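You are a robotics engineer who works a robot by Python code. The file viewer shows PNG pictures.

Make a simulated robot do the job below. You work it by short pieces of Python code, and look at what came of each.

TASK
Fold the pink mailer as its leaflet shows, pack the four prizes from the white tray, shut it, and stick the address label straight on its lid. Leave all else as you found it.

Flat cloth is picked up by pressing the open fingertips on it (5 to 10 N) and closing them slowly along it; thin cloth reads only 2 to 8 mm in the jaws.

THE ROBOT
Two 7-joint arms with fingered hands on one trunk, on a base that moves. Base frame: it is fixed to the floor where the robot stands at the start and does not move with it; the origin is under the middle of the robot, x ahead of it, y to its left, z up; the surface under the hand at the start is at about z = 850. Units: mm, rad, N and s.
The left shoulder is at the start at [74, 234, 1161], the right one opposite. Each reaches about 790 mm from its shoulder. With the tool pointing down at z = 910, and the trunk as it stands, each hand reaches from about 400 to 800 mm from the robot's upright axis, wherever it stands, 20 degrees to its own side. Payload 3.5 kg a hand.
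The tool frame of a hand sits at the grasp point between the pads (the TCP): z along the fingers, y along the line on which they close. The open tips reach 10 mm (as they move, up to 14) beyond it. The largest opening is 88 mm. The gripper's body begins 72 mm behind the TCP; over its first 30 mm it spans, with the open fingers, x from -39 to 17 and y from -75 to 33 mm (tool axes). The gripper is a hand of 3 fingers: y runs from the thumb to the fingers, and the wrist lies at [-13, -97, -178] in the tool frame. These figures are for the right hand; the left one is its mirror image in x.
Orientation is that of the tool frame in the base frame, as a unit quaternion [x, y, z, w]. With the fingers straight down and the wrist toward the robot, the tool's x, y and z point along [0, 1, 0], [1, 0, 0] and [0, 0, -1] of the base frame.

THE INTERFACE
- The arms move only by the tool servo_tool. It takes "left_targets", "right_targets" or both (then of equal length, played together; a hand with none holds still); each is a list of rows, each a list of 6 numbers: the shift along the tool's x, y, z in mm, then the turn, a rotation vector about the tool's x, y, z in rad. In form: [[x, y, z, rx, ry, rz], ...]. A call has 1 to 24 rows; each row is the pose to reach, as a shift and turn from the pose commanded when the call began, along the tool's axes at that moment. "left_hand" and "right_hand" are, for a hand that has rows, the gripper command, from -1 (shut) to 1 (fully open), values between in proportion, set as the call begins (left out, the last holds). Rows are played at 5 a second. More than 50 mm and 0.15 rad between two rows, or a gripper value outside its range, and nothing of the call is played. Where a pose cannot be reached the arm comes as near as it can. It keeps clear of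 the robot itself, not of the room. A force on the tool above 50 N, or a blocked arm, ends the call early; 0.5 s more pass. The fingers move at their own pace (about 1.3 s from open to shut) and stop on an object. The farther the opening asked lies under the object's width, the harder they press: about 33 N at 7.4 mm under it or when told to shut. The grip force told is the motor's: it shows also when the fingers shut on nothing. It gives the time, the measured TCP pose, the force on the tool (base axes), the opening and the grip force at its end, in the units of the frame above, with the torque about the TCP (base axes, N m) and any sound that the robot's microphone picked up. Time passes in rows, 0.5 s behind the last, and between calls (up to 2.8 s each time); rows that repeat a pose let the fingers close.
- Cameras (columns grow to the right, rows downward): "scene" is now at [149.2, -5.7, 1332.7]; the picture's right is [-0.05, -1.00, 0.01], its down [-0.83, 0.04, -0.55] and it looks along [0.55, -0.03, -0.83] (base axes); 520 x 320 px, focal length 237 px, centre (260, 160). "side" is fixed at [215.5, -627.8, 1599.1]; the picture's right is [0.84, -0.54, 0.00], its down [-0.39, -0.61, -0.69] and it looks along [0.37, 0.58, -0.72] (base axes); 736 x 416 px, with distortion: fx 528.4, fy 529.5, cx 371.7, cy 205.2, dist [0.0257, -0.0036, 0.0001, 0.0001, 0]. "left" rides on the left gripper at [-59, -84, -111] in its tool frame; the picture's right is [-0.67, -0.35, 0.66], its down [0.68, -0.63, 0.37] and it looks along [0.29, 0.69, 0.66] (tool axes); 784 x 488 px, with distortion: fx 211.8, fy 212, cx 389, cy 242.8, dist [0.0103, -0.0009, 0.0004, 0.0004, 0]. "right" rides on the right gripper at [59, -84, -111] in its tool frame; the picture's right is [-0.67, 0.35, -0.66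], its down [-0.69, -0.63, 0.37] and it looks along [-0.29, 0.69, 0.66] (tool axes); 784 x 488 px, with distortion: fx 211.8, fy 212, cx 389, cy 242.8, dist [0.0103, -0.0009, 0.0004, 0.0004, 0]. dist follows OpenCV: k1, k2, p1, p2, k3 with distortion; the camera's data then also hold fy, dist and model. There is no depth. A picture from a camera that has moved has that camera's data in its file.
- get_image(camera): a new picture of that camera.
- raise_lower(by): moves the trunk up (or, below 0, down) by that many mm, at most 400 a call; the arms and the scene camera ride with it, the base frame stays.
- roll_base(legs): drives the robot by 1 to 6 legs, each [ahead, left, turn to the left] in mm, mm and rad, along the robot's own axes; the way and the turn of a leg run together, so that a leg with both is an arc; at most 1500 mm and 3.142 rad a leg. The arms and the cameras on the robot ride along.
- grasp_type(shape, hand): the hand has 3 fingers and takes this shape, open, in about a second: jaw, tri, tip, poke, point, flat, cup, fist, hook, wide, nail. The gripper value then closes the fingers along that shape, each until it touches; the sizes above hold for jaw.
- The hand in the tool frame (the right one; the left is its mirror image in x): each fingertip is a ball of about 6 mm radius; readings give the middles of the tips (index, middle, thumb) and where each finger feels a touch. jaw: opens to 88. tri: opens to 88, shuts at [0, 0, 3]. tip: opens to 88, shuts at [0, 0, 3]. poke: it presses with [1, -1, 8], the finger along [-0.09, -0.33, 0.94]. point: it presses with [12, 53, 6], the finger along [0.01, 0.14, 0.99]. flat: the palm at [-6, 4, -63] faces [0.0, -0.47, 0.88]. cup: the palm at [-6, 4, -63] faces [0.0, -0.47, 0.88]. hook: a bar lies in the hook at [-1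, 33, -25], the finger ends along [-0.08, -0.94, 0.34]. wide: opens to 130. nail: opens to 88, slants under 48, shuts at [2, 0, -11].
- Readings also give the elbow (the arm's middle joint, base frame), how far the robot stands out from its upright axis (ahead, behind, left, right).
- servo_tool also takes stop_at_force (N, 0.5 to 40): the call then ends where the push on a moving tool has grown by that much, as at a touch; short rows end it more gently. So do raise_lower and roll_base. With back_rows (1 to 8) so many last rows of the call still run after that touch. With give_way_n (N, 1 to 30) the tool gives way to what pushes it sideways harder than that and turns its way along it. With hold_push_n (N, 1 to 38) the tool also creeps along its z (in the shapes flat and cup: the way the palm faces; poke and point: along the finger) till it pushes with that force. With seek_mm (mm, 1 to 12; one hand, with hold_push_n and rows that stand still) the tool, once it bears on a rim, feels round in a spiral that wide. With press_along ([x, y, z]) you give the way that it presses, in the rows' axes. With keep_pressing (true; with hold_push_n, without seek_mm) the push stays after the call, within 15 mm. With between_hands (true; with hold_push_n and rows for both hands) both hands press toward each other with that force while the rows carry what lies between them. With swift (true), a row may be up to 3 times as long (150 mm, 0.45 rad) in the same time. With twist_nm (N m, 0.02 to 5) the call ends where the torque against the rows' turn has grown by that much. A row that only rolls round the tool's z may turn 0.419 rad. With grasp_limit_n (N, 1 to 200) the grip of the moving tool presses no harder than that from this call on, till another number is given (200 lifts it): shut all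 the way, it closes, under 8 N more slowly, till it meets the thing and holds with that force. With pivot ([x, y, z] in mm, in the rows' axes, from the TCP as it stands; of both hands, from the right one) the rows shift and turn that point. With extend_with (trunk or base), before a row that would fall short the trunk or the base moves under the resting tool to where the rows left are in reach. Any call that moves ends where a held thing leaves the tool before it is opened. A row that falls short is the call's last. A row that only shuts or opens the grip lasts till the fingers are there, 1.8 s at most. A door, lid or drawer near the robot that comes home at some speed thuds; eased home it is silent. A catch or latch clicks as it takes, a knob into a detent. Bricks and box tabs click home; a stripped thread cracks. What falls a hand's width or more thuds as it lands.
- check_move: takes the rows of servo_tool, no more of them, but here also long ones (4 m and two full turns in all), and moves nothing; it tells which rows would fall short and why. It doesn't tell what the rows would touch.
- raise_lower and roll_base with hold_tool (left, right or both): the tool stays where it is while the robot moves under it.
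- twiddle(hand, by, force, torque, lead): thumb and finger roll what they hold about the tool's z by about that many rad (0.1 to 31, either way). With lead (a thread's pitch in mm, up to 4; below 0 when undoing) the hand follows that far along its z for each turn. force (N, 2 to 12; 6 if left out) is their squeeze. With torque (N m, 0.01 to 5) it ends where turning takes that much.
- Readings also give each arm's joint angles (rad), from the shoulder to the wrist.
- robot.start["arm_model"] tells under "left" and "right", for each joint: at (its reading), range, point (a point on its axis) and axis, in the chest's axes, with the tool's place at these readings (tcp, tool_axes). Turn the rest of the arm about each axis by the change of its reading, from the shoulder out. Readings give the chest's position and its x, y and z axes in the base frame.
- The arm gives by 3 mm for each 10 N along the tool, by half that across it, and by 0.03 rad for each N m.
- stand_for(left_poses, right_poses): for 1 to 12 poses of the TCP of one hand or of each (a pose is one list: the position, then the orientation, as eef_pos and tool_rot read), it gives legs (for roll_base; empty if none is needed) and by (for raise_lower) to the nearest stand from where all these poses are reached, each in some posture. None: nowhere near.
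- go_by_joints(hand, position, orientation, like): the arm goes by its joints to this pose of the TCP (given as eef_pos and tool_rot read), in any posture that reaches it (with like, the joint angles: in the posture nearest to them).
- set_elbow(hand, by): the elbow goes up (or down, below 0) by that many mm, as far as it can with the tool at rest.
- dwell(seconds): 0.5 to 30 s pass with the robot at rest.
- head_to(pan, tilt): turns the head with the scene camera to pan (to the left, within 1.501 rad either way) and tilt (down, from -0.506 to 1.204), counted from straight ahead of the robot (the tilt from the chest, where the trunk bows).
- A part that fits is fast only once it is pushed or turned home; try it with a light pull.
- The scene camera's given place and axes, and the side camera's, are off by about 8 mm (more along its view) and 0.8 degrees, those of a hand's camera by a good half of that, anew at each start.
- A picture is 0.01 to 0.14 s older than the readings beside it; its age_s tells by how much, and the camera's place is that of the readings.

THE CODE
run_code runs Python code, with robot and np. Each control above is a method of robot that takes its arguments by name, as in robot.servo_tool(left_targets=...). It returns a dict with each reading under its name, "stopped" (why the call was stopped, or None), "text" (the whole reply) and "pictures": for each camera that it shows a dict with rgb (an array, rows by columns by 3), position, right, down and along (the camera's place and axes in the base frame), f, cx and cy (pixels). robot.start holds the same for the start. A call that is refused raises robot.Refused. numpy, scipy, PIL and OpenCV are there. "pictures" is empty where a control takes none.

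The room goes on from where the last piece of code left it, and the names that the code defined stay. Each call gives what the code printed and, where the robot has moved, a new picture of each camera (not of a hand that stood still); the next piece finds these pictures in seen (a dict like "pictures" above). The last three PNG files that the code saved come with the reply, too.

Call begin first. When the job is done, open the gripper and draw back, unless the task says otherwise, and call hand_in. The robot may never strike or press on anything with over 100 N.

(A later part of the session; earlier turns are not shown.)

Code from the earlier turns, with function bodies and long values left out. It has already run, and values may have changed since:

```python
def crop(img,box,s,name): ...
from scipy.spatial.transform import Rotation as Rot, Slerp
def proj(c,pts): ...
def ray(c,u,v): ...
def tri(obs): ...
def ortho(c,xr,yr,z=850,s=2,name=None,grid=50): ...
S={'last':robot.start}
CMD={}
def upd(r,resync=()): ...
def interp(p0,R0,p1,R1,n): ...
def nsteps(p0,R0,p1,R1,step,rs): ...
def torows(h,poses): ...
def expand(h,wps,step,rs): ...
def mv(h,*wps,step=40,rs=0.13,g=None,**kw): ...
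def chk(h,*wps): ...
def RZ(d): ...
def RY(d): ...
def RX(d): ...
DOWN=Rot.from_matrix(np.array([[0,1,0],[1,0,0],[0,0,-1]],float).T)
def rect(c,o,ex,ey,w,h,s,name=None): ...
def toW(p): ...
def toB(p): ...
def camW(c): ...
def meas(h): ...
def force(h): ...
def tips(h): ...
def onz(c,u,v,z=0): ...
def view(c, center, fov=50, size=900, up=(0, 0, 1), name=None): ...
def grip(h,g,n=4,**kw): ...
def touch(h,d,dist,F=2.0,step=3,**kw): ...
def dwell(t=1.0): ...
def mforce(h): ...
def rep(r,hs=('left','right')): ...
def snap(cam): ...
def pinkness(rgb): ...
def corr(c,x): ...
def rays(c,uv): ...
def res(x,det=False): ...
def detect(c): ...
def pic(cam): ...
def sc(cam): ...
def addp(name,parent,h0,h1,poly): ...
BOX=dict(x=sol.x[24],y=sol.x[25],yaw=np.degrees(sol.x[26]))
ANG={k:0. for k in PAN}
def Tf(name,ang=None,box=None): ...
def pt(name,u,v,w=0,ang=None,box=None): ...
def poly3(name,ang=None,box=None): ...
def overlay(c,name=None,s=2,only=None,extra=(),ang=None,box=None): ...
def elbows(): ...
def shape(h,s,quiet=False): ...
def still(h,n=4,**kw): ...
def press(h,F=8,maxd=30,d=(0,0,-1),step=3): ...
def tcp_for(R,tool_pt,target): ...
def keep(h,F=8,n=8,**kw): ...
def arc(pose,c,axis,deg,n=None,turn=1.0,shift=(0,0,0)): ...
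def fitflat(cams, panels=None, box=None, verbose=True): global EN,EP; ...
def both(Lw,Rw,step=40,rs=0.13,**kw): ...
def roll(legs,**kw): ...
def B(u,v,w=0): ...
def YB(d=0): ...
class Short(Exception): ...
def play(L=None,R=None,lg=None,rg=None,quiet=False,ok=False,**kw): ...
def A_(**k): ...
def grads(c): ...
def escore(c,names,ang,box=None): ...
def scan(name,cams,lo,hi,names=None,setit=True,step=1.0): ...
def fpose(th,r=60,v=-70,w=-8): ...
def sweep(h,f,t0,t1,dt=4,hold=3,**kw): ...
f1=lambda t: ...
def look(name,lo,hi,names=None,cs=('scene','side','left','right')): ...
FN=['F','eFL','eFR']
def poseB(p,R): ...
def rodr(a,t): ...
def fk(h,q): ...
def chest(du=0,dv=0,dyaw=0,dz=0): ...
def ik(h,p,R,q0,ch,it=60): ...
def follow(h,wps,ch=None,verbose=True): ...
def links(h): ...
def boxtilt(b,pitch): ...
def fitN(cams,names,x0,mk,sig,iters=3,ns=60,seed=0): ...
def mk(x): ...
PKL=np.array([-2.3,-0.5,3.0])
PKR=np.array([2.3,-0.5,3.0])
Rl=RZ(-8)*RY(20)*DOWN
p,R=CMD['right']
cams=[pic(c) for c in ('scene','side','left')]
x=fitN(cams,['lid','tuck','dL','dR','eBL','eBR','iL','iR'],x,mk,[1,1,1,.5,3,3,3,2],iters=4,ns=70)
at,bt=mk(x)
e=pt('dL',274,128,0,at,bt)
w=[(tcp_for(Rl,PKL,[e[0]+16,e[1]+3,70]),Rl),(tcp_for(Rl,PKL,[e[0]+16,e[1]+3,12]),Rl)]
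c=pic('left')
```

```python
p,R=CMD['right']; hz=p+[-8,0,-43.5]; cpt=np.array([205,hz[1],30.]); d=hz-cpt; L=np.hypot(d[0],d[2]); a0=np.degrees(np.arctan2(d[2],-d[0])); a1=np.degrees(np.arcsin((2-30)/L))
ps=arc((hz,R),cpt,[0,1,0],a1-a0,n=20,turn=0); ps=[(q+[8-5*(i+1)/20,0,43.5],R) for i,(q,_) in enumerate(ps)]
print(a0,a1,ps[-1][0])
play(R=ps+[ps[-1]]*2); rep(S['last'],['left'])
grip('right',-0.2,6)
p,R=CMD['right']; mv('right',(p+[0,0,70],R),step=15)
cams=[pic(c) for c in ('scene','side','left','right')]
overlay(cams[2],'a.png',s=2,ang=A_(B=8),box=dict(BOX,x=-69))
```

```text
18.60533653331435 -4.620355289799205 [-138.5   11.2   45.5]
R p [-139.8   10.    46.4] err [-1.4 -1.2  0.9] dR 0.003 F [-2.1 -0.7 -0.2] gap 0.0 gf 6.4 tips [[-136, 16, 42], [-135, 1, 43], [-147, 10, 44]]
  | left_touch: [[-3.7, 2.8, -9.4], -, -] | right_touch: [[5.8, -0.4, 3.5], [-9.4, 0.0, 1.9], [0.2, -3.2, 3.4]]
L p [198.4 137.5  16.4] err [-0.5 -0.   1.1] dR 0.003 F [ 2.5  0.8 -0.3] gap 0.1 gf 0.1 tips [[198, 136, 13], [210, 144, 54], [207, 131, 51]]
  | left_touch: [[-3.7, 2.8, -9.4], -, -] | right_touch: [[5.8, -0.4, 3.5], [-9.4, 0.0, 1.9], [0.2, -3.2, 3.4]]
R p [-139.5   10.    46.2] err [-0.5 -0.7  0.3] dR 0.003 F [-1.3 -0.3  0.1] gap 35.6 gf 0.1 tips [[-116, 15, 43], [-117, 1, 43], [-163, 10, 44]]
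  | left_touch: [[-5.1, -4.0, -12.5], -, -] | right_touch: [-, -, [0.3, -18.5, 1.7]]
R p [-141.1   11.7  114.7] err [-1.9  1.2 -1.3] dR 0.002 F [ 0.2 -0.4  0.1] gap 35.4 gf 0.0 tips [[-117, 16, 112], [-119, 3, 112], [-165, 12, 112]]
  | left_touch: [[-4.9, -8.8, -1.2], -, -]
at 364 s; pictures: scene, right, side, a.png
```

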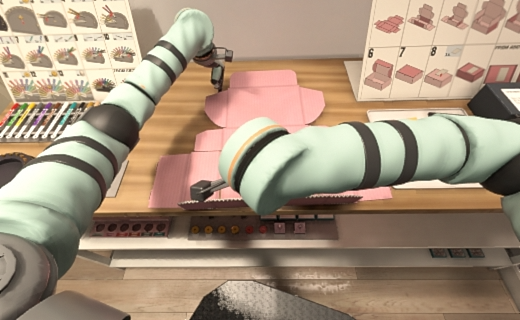

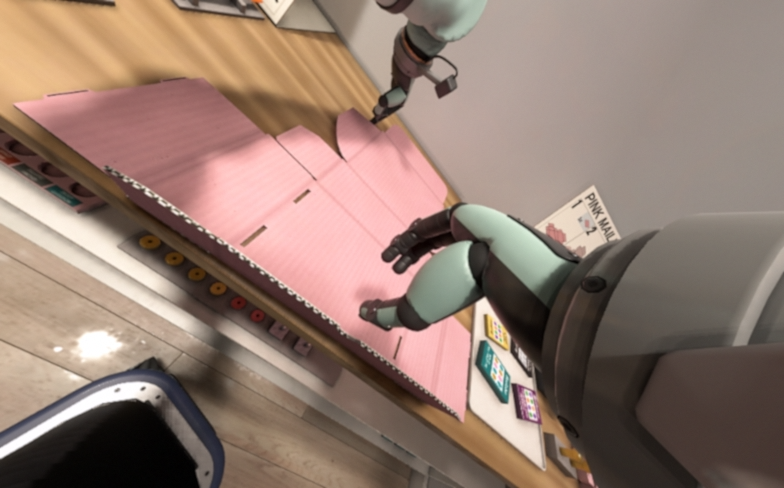

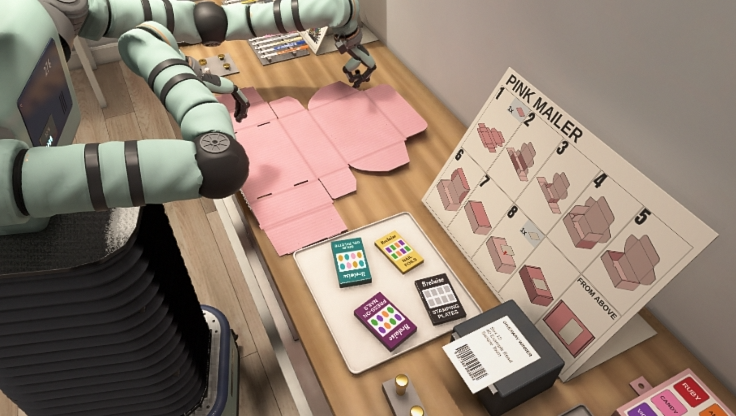

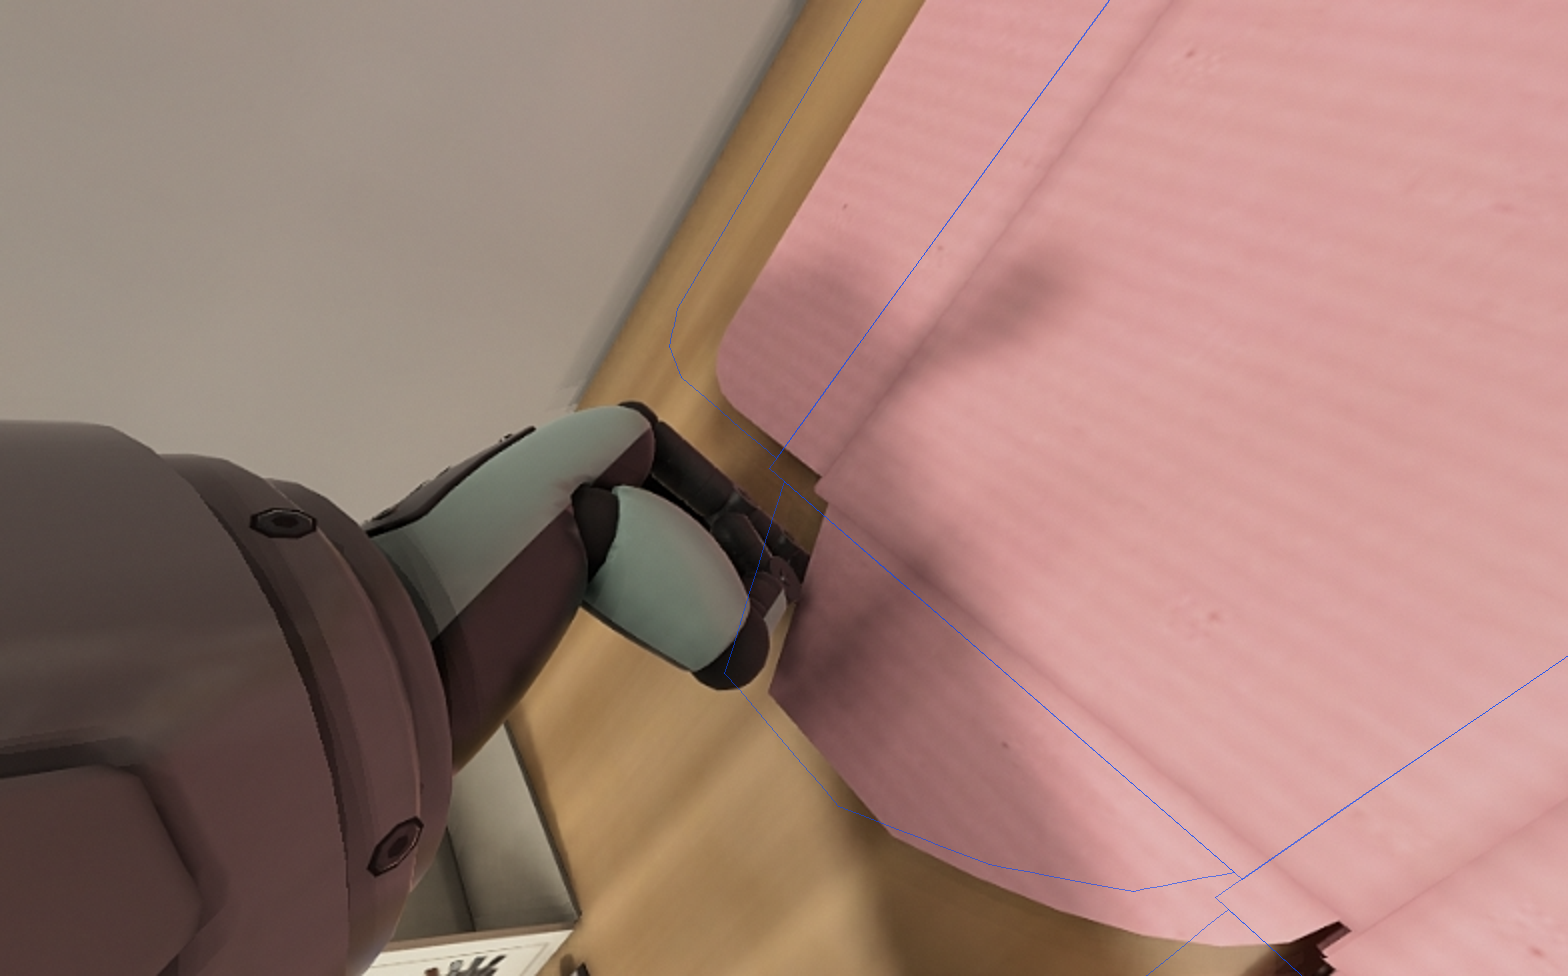

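```python
shape('right','poke',1)
def mk2(x):
    return A_(B=x[3],lid=x[4],F=x[6],tuck=0,dL=x[7]),boxtilt(dict(BOX,x=x[0],y=x[1],yaw=x[2]),x[5])
ALLN=['lid','tuck','dL','dR','eBL','eBR','iL','iR','F','eFL','eFR']
x=fitN(cams,ALLN,[-79,8,0,3,0,-1,65,2],mk2,[4,3,1,1.5,1.5,1,6,2],iters=4,ns=90)
BOX.update(x=x[0],y=x[1],yaw=x[2]); ANG['F']=x[6]
Rr=YB(25)*DOWN
mv('right',(tcp_for(Rr,PKR,B(-15,0,110)),Rr),(tcp_for(Rr,PKR,B(-15,0,25)),Rr),step=25)
touch('right',[0,0,-1],25,F=2,step=2); keep('right',14)
cams=[pic(c) for c in ('scene','side','left','right')]
x=fitN(cams,ALLN,np.r_[x[:3],5,1,0,x[6],2],mk2,[2,2,.5,1.5,1.5,0,4,2],iters=4,ns=70)
at,bt=mk2(x); overlay(cams[2],'a.png',s=2,ang=at,box=bt); overlay(cams[1],'b.png',s=2,ang=at,box=bt)
```

```text
fit [-84.7  -2.8   1.5   2.1   1.5  -0.9  71.3   0.6] 90.3
R p [-99.2  -4.3  28.2] err [-1.   0.7  0.2] dR 0.007 F [ 0.4  0.4 -0.5] gap 0.1 gf 0.1 tips [[-100, -2, 26], [-99, -12, 68], [-104, -1, 64]]
R p [-97.5  -4.9  12.5] err [ 1.1 -0.2  9.4] dR 0.004 F [-0.1  0.6 -0.4] gap 0.1 gf 0.0 tips [[-99, -3, 11], [-97, -13, 53], [-103, -3, 46]]
  | stopped in row 11 (right hand): the force on the tool changed by as much as was asked; the commanded pose now lies on the row's line, as far along as the tool got
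R p [-99.7  -4.   12.4] err [-2.1  1.  -0.1] dR 0.009 F [ 2.3  2.3 12.6] gap 0.1 gf 0.1 tips [[-100, -2, 10], [-99, -12, 52], [-105, -2, 46]]
  | right_still pressing with: 14 | right_touch: [[3.7, 2.6, 9.2], -, -]
fit [-85.   -5.    1.7   0.5  -0.9   0.   67.9   1.6] 90.5
at 373 s; pictures: scene, right, side, a.png, b.png
```

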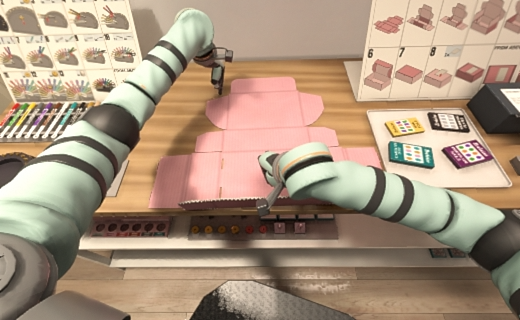

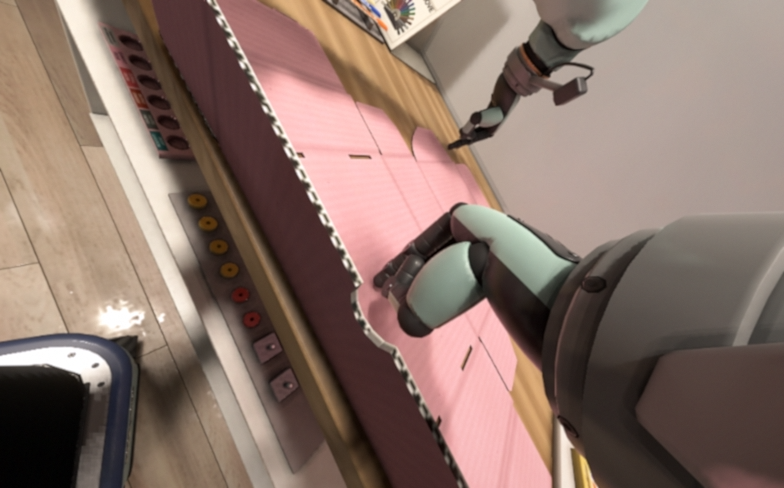

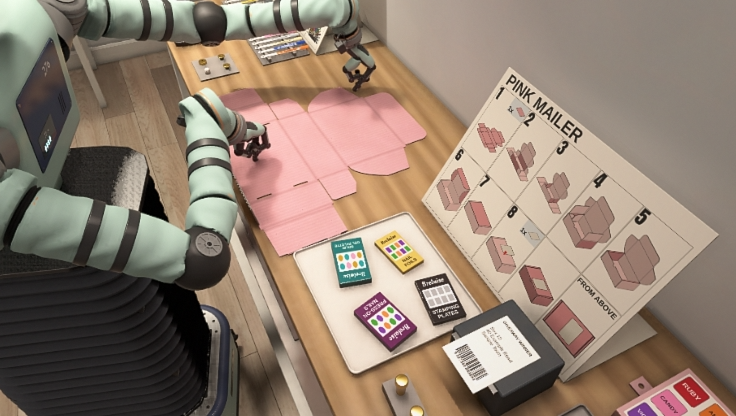

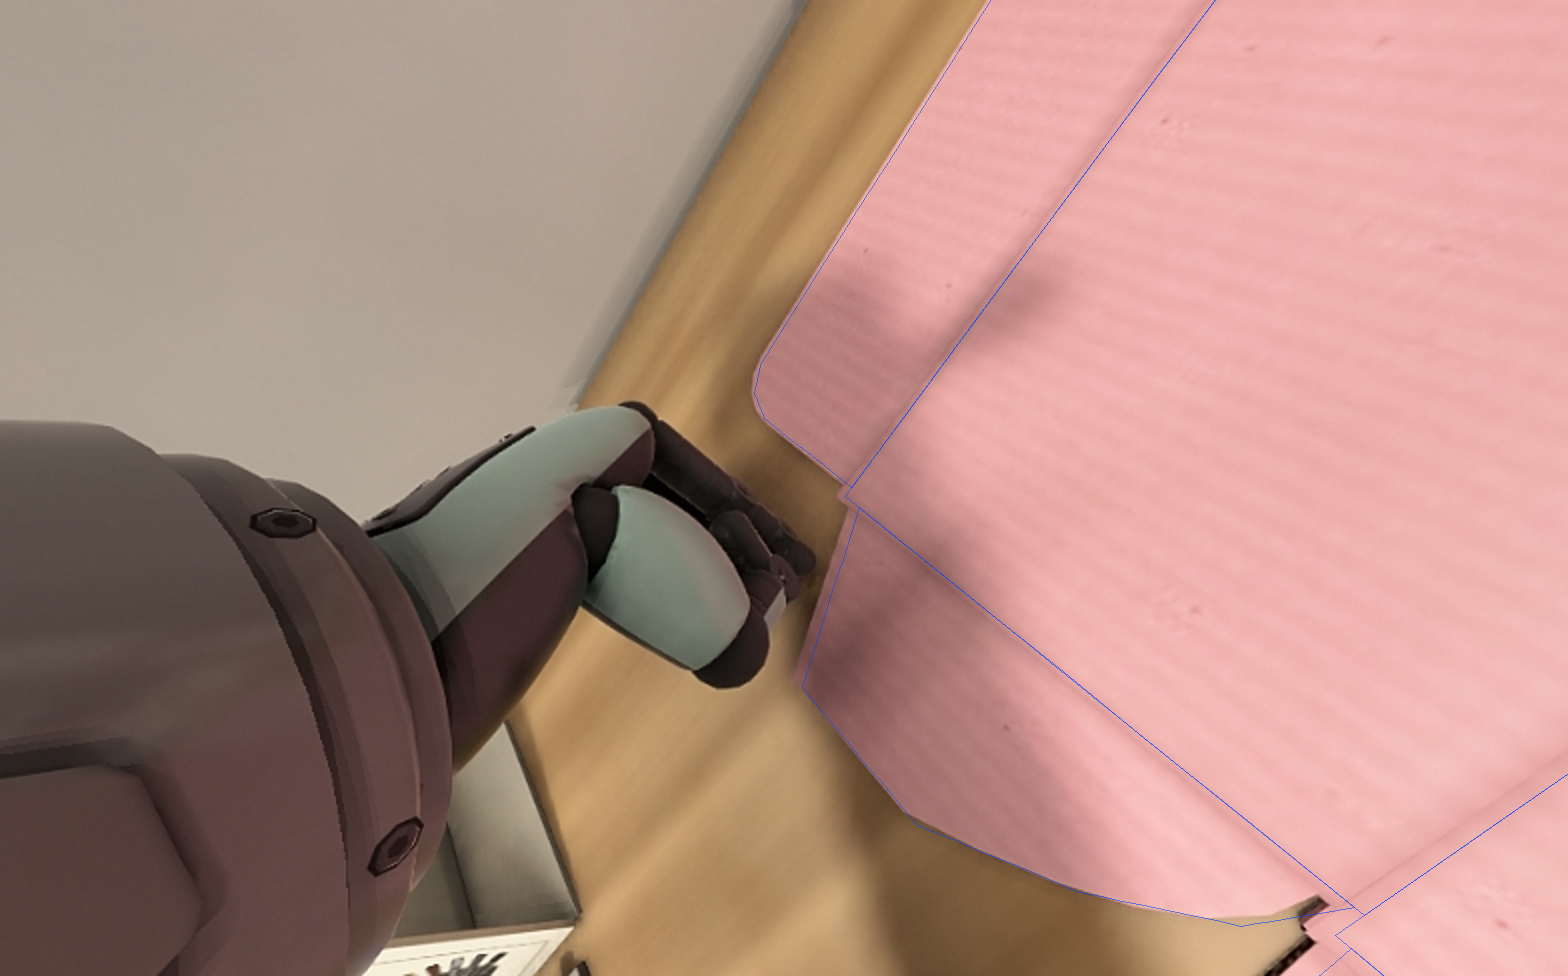

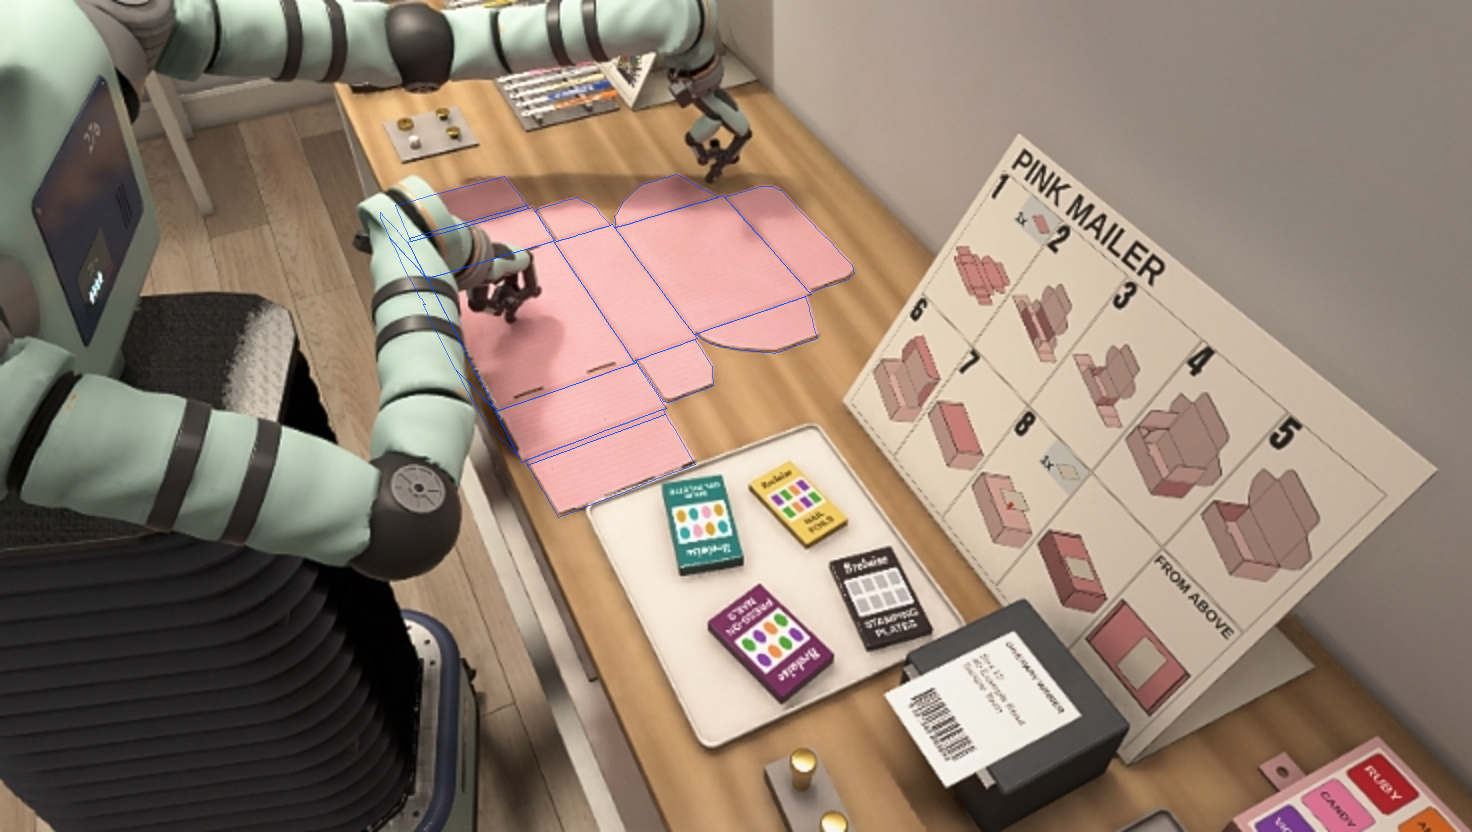

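```python
ANG.update(B=0,lid=0,F=68)
BOX.update(fitflat([pic('scene'),pic('side'),pic('left'),pic('right')],panels=list(range(4,14))))
keep('right',20)
e=pt('dL',274.5,127); print(e)
nrm=YB(20).apply([1,0,0])
Rl=YB(15)*RY(22)*DOWN
w=(tcp_for(Rl,PKL,e+nrm*13+[0,0,15]),Rl); follow('left',[w]); mv('left',w,step=10)
touch('left',[0,0,-1],20,F=1.5,step=1.5)
dn=lambda h,d:[float(v) for v in CMD[h][1].inv().apply(np.array(d,float))]
for k in range(7):
    p,R=CMD['left']; q=p-nrm*2.5
    r=play(L=expand('left',[(q,R)],1.0,.1)+[(q,R)]*3,hold_push_n=3,press_along=dn('left',[0,0,-1]))
    if mforce('left')@nrm>3: break
crop(pic('left')['rgb'],(330,220,470,340),7,'a.png')
```

```text
{'x': -82.7, 'y': -2.2, 'yaw': 1.7} 466 0.9
R p [-99.6  -6.7  11.7] err [ 0.1 -2.7 -0.7] dR 0.002 F [ 2.   2.1 19.3] gap 0.1 gf 0.1 tips [[-101, -5, 10], [-99, -15, 52], [-105, -5, 45]]
  | right_still pressing with: 20 | right_touch: [[3.4, 2.9, 8.2], -, -]
[188.  132.7   1. ]
  l err 0 q [1.1, 0.66, -0.39, 0.89, 1.25, -1.87, 1.34] elbow [-90. 254. 193.] wrist [175. 146. 220.]
L p [201.8 140.9  19.3] err [0.8 0.7 0.7] dR 0.010 F [ 0.1  0.2 -0.1] gap 0.1 gf 0.1 tips [[202, 138, 16], [211, 152, 56], [213, 139, 53]]
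  | right_still pressing with: 20 | right_touch: [[3.8, 3.1, 9.6], -, -]
L p [200.1 141.8  10.7] err [-1.1  1.4 11.8] dR 0.006 F [-0.4 -0.2  0.2] gap 0.1 gf 0.1 tips [[200, 139, 8], [209, 153, 47], [212, 140, 45]]
  | left_touch: [[-4.0, 2.5, 9.0], -, -] | right_still pressing with: 20 | right_touch: [[4.3, 3.4, 9.5], -, -] | stopped in row 8 (left hand): the force on the tool changed by as much as was asked; the commanded pose now lies on the row's line, as far along as the tool got
L p [198.5 141.2   8.7] err [ 0.7  0.3 -2. ] dR 0.005 F [0.5 0.7 2.1] gap 0.1 gf 0.1 tips [[197, 139, 6], [207, 152, 46], [210, 139, 43]]
  | left_touch: [[-3.7, 2.0, 7.8], -, -] | right_still pressing with: 20 | right_touch: [[3.6, 3.8, 9.1], -, -]
L p [196.  139.3  10.8] err [-0.2 -1.   2.1] dR 0.002 F [0.6 0.7 3.6] gap 0.1 gf 0.0 tips [[196, 138, 7], [205, 150, 48], [207, 137, 45]]
  | left_touch: [[-4.5, 4.9, 10.0], -, -] | right_still pressing with: 20 | right_touch: [[4.0, 3.2, 9.2], -, -]
L p [194.1 138.9  10.9] err [0.5 0.5 0.1] dR 0.003 F [0.6 0.2 1.9] gap 0.1 gf 0.2 tips [[195, 137, 8], [203, 150, 48], [205, 137, 45]]
  | left_touch: [[-4.7, 2.4, 8.8], -, -] | right_still pressing with: 20 | right_touch: [[4.3, 4.1, 8.1], -, -]
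L p [190.6 138.2   9.3] err [-1.2  0.2 -1.6] dR 0.003 F [2.4 0.2 3.3] gap 0.1 gf 0.0 tips [[191, 136, 7], [199, 149, 46], [202, 136, 43]]
  | left_touch: [[-3.2, 2.8, 7.6], -, -] | right_still pressing with: 20 | right_touch: [[4.1, 4.8, 8.7], -, -]
L p [190.3 136.4  10.9] err [ 2.  -0.9  1.6] dR 0.003 F [3.  0.7 4. ] gap 0.1 gf 0.0 tips [[192, 136, 8], [199, 147, 48], [202, 134, 45]]
  | left_touch: [[-3.4, 3.7, 9.5], -, -] | right_still pressing with: 20 | right_touch: [[4.1, 5.4, 8.7], -, -]
at 387 s; pictures: scene, left, side, a.png
```

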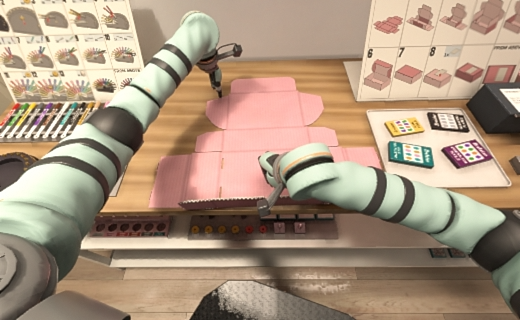

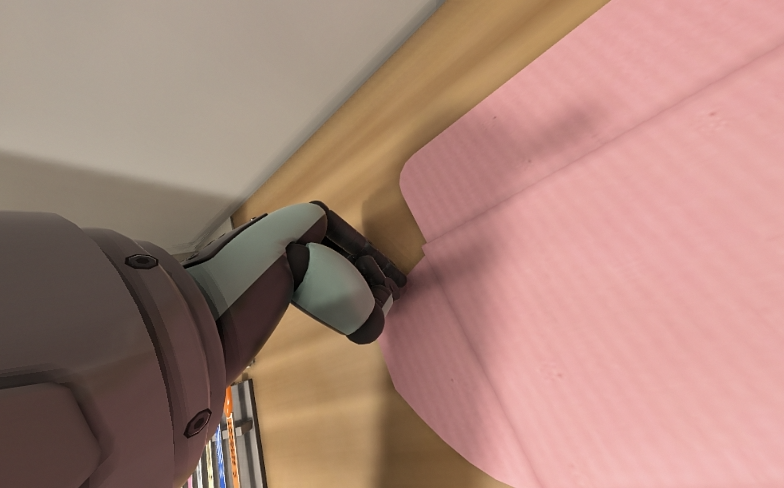

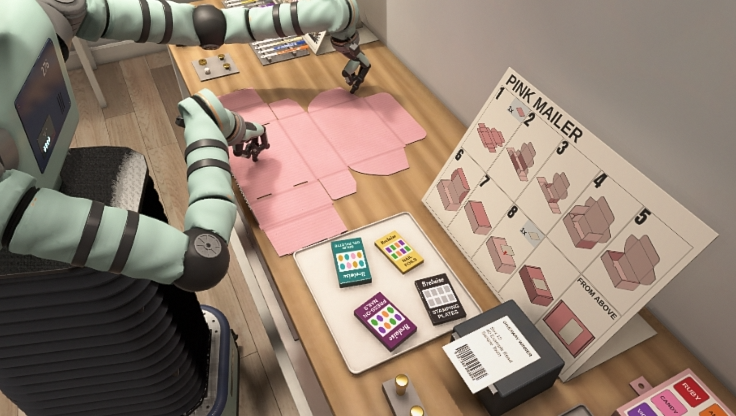

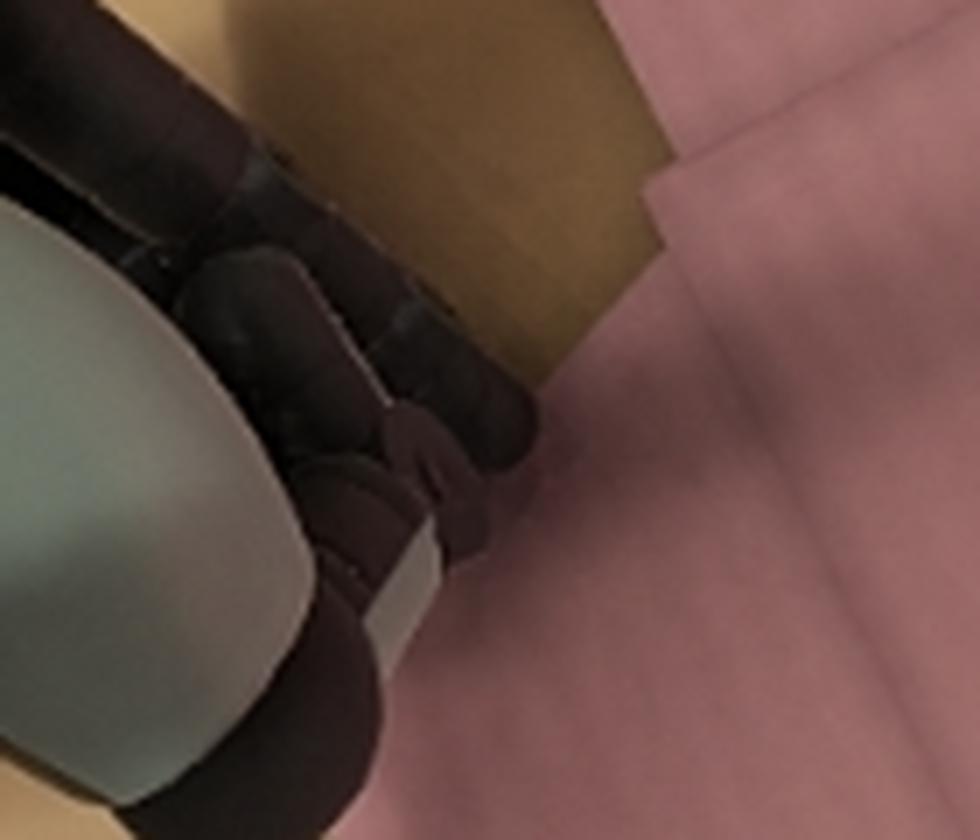

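```python
p,R=CMD['left']; mv('left',(p+[8,4,10],R),step=5,quiet=True); mv('left',([150,250,140],RZ(-60)*RY(-15)*DOWN),quiet=True)
p,R=CMD['right']; mv('right',(p+[0,0,100],R),step=20,quiet=True)
shape('left','nail',1); shape('right','jaw',1); grip('left',0,6,quiet=True); grip('right',-0.3,6,quiet=True)
cams=[pic(c) for c in ('scene','side','left','right')]
BOX.update(fitflat(cams,panels=list(range(4,14)))); scan('F',cams,55,90,FN)
def pinchF(v=0,r=40):
    R=YB(0)*RY(ANG['F']-90)*DOWN
    return pt('F',-74-r,v,0)+R.apply([0,1,-3]),R
p,R=pinchF(); mv('right',(p-R.apply([0,0,65]),R),quiet=True); mv('right',(p,R),step=15)
grip('right',-0.8,5,grasp_limit_n=6,quiet=True); grip('right',-1,6)
def carry(h,b0,b1,n):
    # hand poses that take the floor rigidly from box pose b0 to b1
    T0=Tf('floor',box=b0); T1=Tf('floor',box=b1); p,R=CMD[h]
    Q=T1@np.linalg.inv(T0); return interp(p,R,Q[:3,:3]@p+Q[:3,3],Rot.from_matrix(Q[:3,:3])*R,n)
def fartilt(b,deg):
    b=dict(b,pitch=0,z=0); h=Tf('floor',box=b)@np.array([358,0,0,1.]); b['pitch']=deg
    h2=Tf('floor',box=b)@np.array([358,0,0,1.]); b['x']+=h[0]-h2[0]; b['y']+=h[1]-h2[1]; b['z']=h[2]-h2[2]; return b
B1=dict(x=-60,y=15,yaw=0); bprev=dict(BOX)
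seq=[fartilt(dict(x=BOX['x']+(B1['x']-BOX['x'])*t,y=BOX['y']+(B1['y']-BOX['y'])*t,yaw=BOX['yaw']*(1-t)),17*t) for t in np.linspace(0,1,17)[1:]]
ps=[carry('right',bprev,b,1)[0] for b in seq]; play(R=ps+[ps[-1]]*3); bup=seq[-1]
cams=[pic(c) for c in ('scene','side','left')]
def mk3(x): return A_(B=x[5],lid=x[6],tuck=1),dict(x=x[0],y=x[1],z=x[2],yaw=x[3],pitch=x[4])
x=fitN(cams,['lid','tuck','dL','dR','eBL','eBR','iL','iR','sL','sR'],[bup['x'],bup['y'],bup['z']-3,0,18.3,1,2],mk3,[3,3,3,1.2,1,1.5,1.5],iters=4,ns=90)
at,bt=mk3(x); print(pt('dL',235,169,0,at,bt)); overlay(cams[2],'a.png',s=2,ang=at,box=bt)
```

```text
{'x': -82.2, 'y': -2.4, 'yaw': 1.7} 535 0.91
F [(66.0, 80.6), (69.0, 79.9), (80.0, 76.9)]
R p [-173.5   -5.6   38.6] err [-0.8 -0.5 -2.1] dR 0.016 F [0.4 0.4 0.2] gap 31.6 gf 0.0 tips [[-154, 0, 44], [-152, -14, 45], [-192, -7, 29]]
L p [149.9 251.2 139.5] err [ 0.   0.5 -0.3] dR 0.003 F [-0.1  0.1  0. ] gap 42.5 gf 0.2 tips [[162, 230, 157], [150, 266, 176], [134, 276, 143]]
R p [-173.3   -6.    38.3] err [0. 0. 0.] dR 0.000 F [0.4 0.1 0.4] gap 8.1 gf 0.0 tips [[-162, -1, 38], [-162, -15, 39], [-183, -6, 32]]
  | stopped in row 5 (right hand): the held thing left the tool; the commanded pose is now the measured one
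Traceback (most recent call last):
  File "code42", line 11, in <module>
    grip('right',-0.8,5,grasp_limit_n=6,quiet=True); grip('right',-1,6)
    ~~~~^^^^^^^^^^^^^^^^^^^^^^^^^^^^^^^^^^^^^^^^^^^
  File "code9", line 23, in grip
    return play(L=ps,lg=g,**kw) if h=='left' else play(R=ps,rg=g,**kw)
                                                  ~~~~^^^^^^^^^^^^^^^^
  File "code25", line 9, in play
    raise Short(str(r['stopped']))
Short: stopped in row 5 (right hand): the held thing left the tool; the commanded pose is now the measured one
at 407 s; pictures: scene, right, left, side
```

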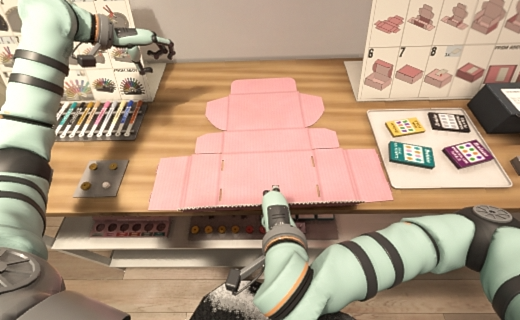

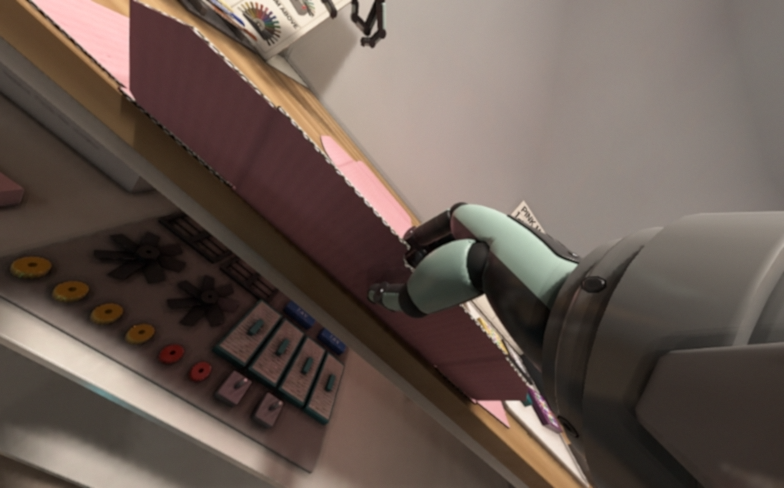

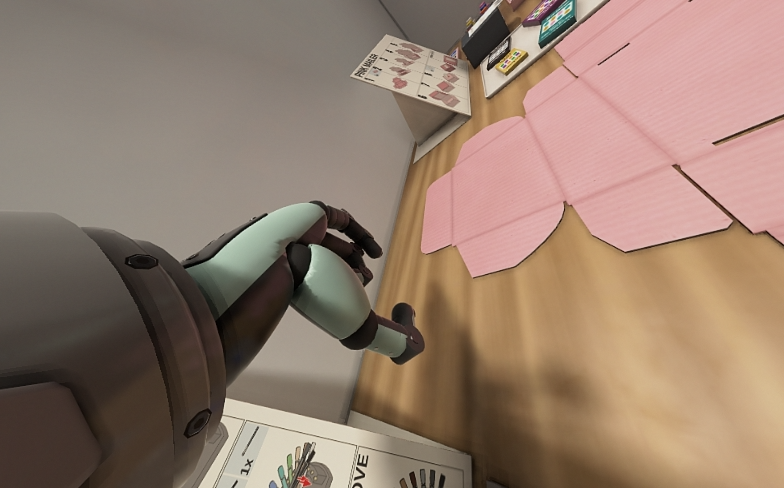

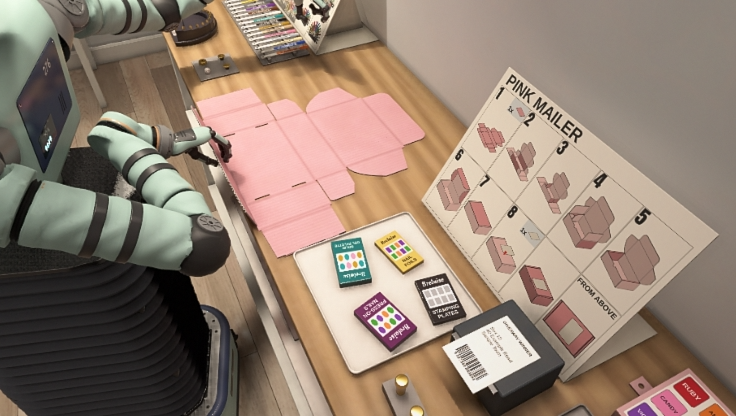

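```python
grip('right',-1,6,grasp_limit_n=6)
def carry(h,b0,b1,n):
    T0=Tf('floor',box=b0); T1=Tf('floor',box=b1); p,R=CMD[h]
    Q=T1@np.linalg.inv(T0); return interp(p,R,Q[:3,:3]@p+Q[:3,3],Rot.from_matrix(Q[:3,:3])*R,n)
def fartilt(b,deg):
    b=dict(b,pitch=0,z=0); h=Tf('floor',box=b)@np.array([358,0,0,1.]); b['pitch']=deg
    h2=Tf('floor',box=b)@np.array([358,0,0,1.]); b['x']+=h[0]-h2[0]; b['y']+=h[1]-h2[1]; b['z']=h[2]-h2[2]; return b
B1=dict(x=-60,y=15,yaw=0); bprev=dict(BOX)
seq=[fartilt(dict(x=BOX['x']+(B1['x']-BOX['x'])*t,y=BOX['y']+(B1['y']-BOX['y'])*t,yaw=BOX['yaw']*(1-t)),17*t) for t in np.linspace(0,1,17)[1:]]
ps=[carry('right',bprev,b,1)[0] for b in seq]; play(R=ps+[ps[-1]]*3); bup=seq[-1]
cams=[pic(c) for c in ('scene','side','left')]
def mk3(x): return A_(B=x[5],lid=x[6],tuck=1),dict(x=x[0],y=x[1],z=x[2],yaw=x[3],pitch=x[4])
x=fitN(cams,['lid','tuck','dL','dR','eBL','eBR','iL','iR','sL','sR'],[bup['x'],bup['y'],bup['z']-3,0,18.3,1,2],mk3,[3,3,3,1.2,1,1.5,1.5],iters=4,ns=90)
at,bt=mk3(x); print(pt('dL',235,169,0,at,bt)); overlay(cams[2],'a.png',s=2,ang=at,box=bt)
```

```text
R p [-173.3   -6.1   38.4] err [ 0.  -0.1  0.1] dR 0.000 F [0.3 0.2 0.2] gap 0.0 gf 6.0 tips [[-167, 0, 36], [-167, -15, 38], [-179, -6, 34]]
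  | right_touch: [[6.1, 1.6, 2.3], [-9.0, 0.9, 3.0], [-0.3, -2.2, 3.4]]
R p [-119.5   12.8  168.2] err [ 1.1 -1.4  0.2] dR 0.002 F [ 0.4  0.  -0.6] gap 0.0 gf 6.1 tips [[-114, 19, 165], [-114, 3, 164], [-126, 14, 165]]
  | right_touch: [[5.3, 1.1, 3.3], [-9.3, 0.7, 2.8], [1.4, -1.2, 2.3]]
fit [-49.3  16.9 100.1  -0.7  18.3   2.2   0.4] 74.6
[177.9 183.1  33.9]
at 413 s; pictures: scene, right, side, a.png
```

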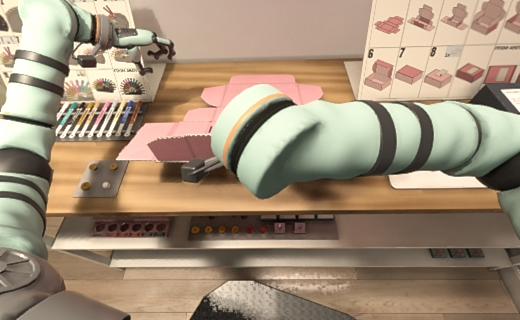

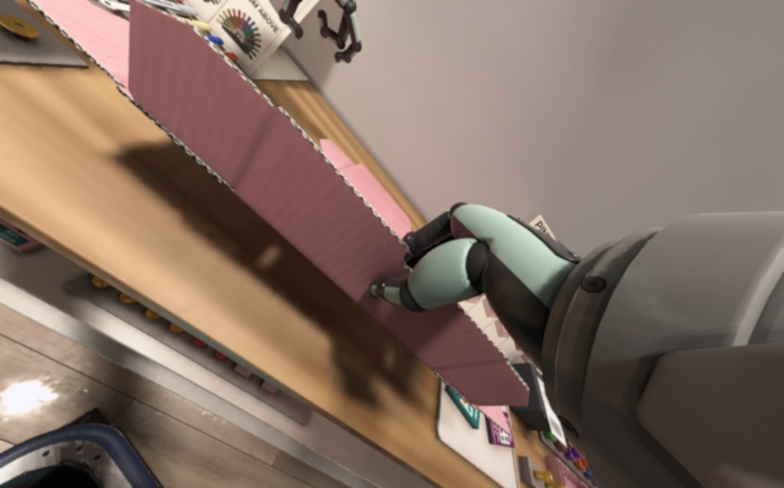

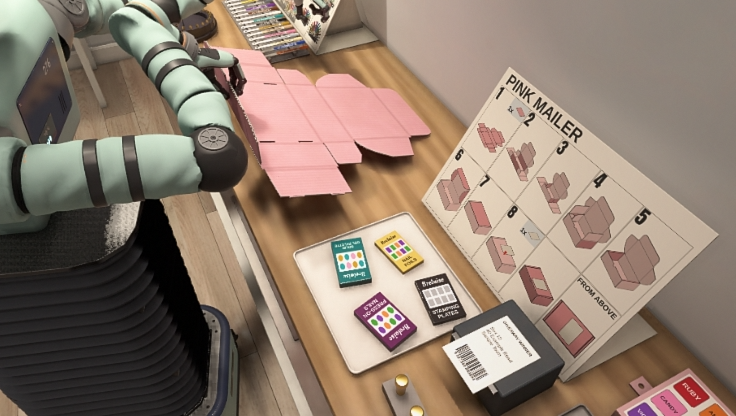

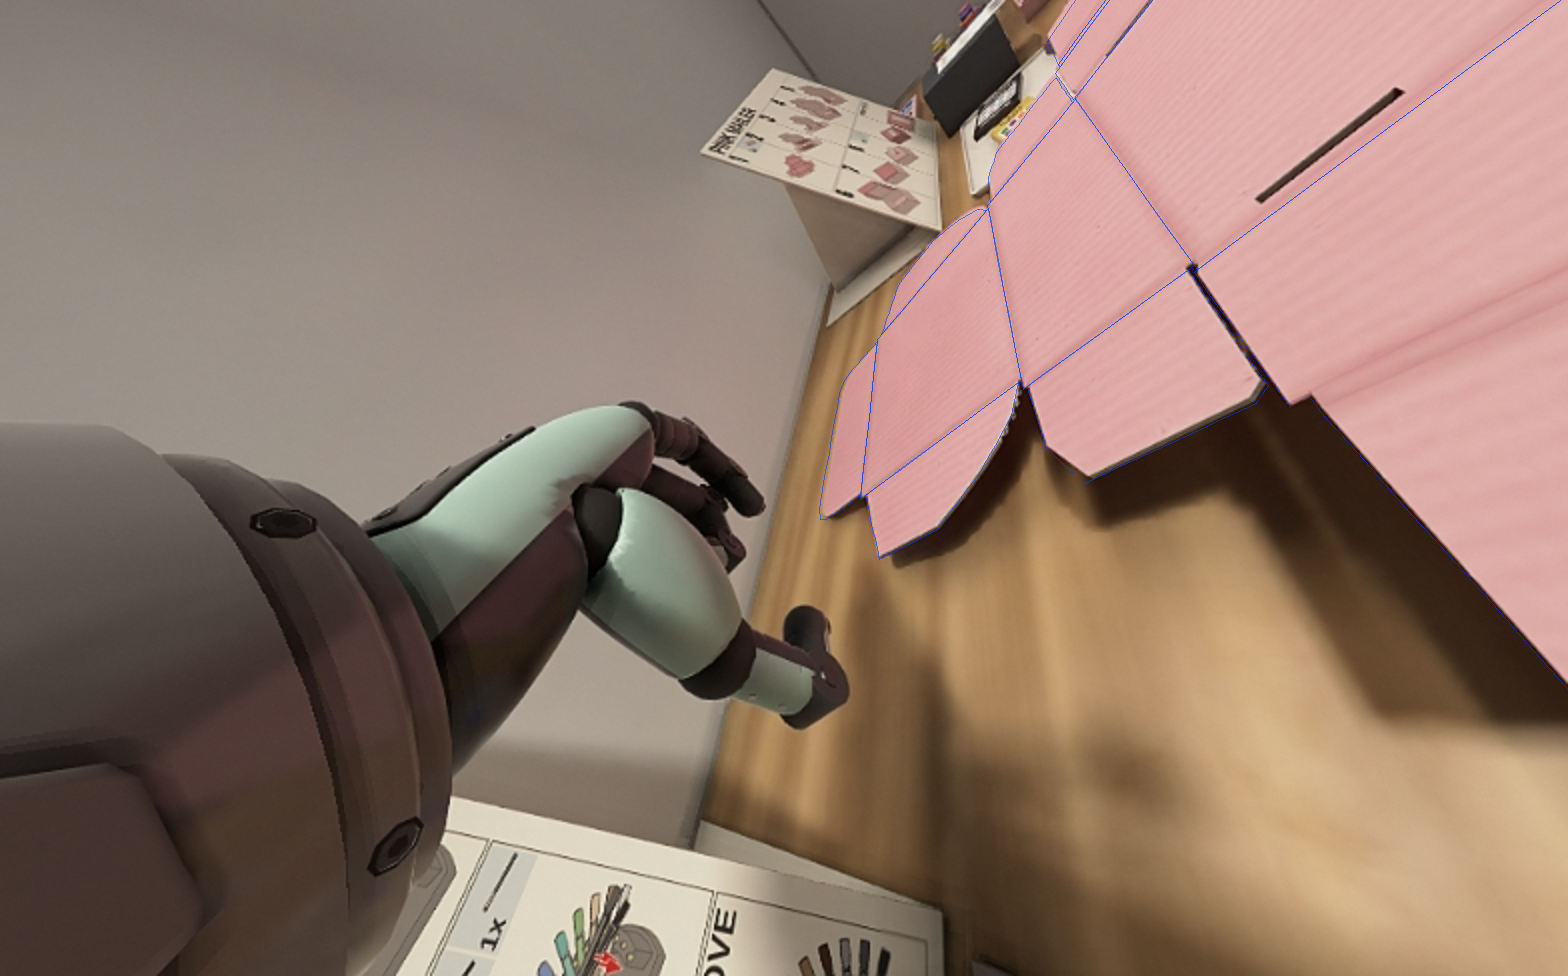

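```python
THL=np.array([0.,-29,-11.])
def parts(h,pose):
    p,R=pose; m=np.array([1 if h=='right' else -1,1,1])
    return {k:(p+R.apply(np.array(v)*m)).round() for k,v in dict(cam=[59,-84,-111],flange=[-10,-57,-133],wrist=[-13,-97,-178],knuckle=[0,33,-71]).items()}
Rl=RZ(-78)*RY(-33)*DOWN
w=[(tcp_for(Rl,THL,[172,205,80]),Rl),(tcp_for(Rl,THL,[172,200,19]),Rl),(tcp_for(Rl,THL,[177,169,19]),Rl)]
follow('left',w); print(parts('left',w[1]))
mv('left',*w[:2],step=20); mv('left',w[2],step=6)
seq=[fartilt(B1,17*t) for t in np.linspace(1,0,14)[1:]]
ps=[carry('right',bup,b,1)[0] for b in seq]
ps[-1]=(ps[-1][0]+[0,0,1.5],ps[-1][1])
play(R=ps+[ps[-1]]*3); 
grip('right',-0.3,6,ok=True)
p,R=CMD['right']; mv('right',(p-R.apply([0,0,65]),R),step=15)
cams=[pic(c) for c in ('scene','side','left','right')]
BOX.update(B1)
x=fitN(cams,ALLN,[-60,15,0,3,1,-1,66,3],mk2,[4,3,1,1.5,1.5,1,5,2],iters=4,ns=80)
at,bt=mk2(x); overlay(cams[2],'a.png',s=2,ang=at,box=bt)
```

```text
l err 0 q [0.8, 0.74, 0.23, 0.91, 2.22, -1.8, -0.76] elbow [-131.  327.  149.] wrist [154. 352. 183.]
  l err 0 q [0.8, 0.67, 0.24, 0.75, 2.17, -1.77, -0.95] elbow [-131.  310.  138.] wrist [153. 347. 122.]
  l err 0 q [0.83, 0.63, 0.22, 0.77, 2.12, -1.71, -0.95] elbow [-128.  296.  135.] wrist [159. 316. 122.]
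{'cam': array([ 93., 286.,  73.]), 'flange': array([163., 290., 106.]), 'wrist': array([154., 347., 122.]), 'knuckle': array([176., 181., 103.])}
L p [176.7 168.2  23.4] err [-1.6 -2.1 -2.2] dR 0.006 F [ 0.3 -0.1  0.2] gap 42.5 gf 0.1 tips [[180, 151, 48], [180, 193, 54], [170, 197, 17]]
  | right_touch: [[6.2, 1.7, 3.7], [-8.7, 0.8, 3.3], [0.1, -1.7, 2.5]]
L p [184.9 140.4  25.8] err [1.6 1.1 0.2] dR 0.006 F [-0.7 -0.4 -0.2] gap 42.5 gf 0.1 tips [[188, 123, 50], [188, 165, 56], [178, 169, 20]]
  | right_touch: [[6.5, 0.8, 2.8], [-9.5, -0.4, 2.4], [1.1, -1.2, 2.3]]
R p [-152.    12.5   38.8] err [-1.2 -1.1 -1.2] dR 0.005 F [-0.3  0.2 -0.4] gap 0.0 gf 5.9 tips [[-146, 18, 37], [-147, 3, 36], [-157, 14, 33]]
  | right_touch: [[6.7, 1.5, 3.1], [-8.1, -0.3, 3.1], [0.3, -1.7, 3.2]]
R p [-152.    12.5   39.1] err [-0.7 -0.7 -0.4] dR 0.003 F [-0.   0.1 -0.1] gap 28.8 gf 0.1 tips [[-131, 19, 45], [-131, 3, 44], [-171, 13, 28]]
R p [-176.3   13.3  100.5] err [1.3 0.3 1.6] dR 0.004 F [ 0.   0.  -0.4] gap 28.8 gf 0.2 tips [[-156, 20, 106], [-156, 4, 105], [-196, 13, 89]]
fit [-65.2   3.5  -6.1  -3.5   2.8  -0.5  68.3   0.8] 111.6
at 424 s; pictures: scene, right, left, side, a.png
```

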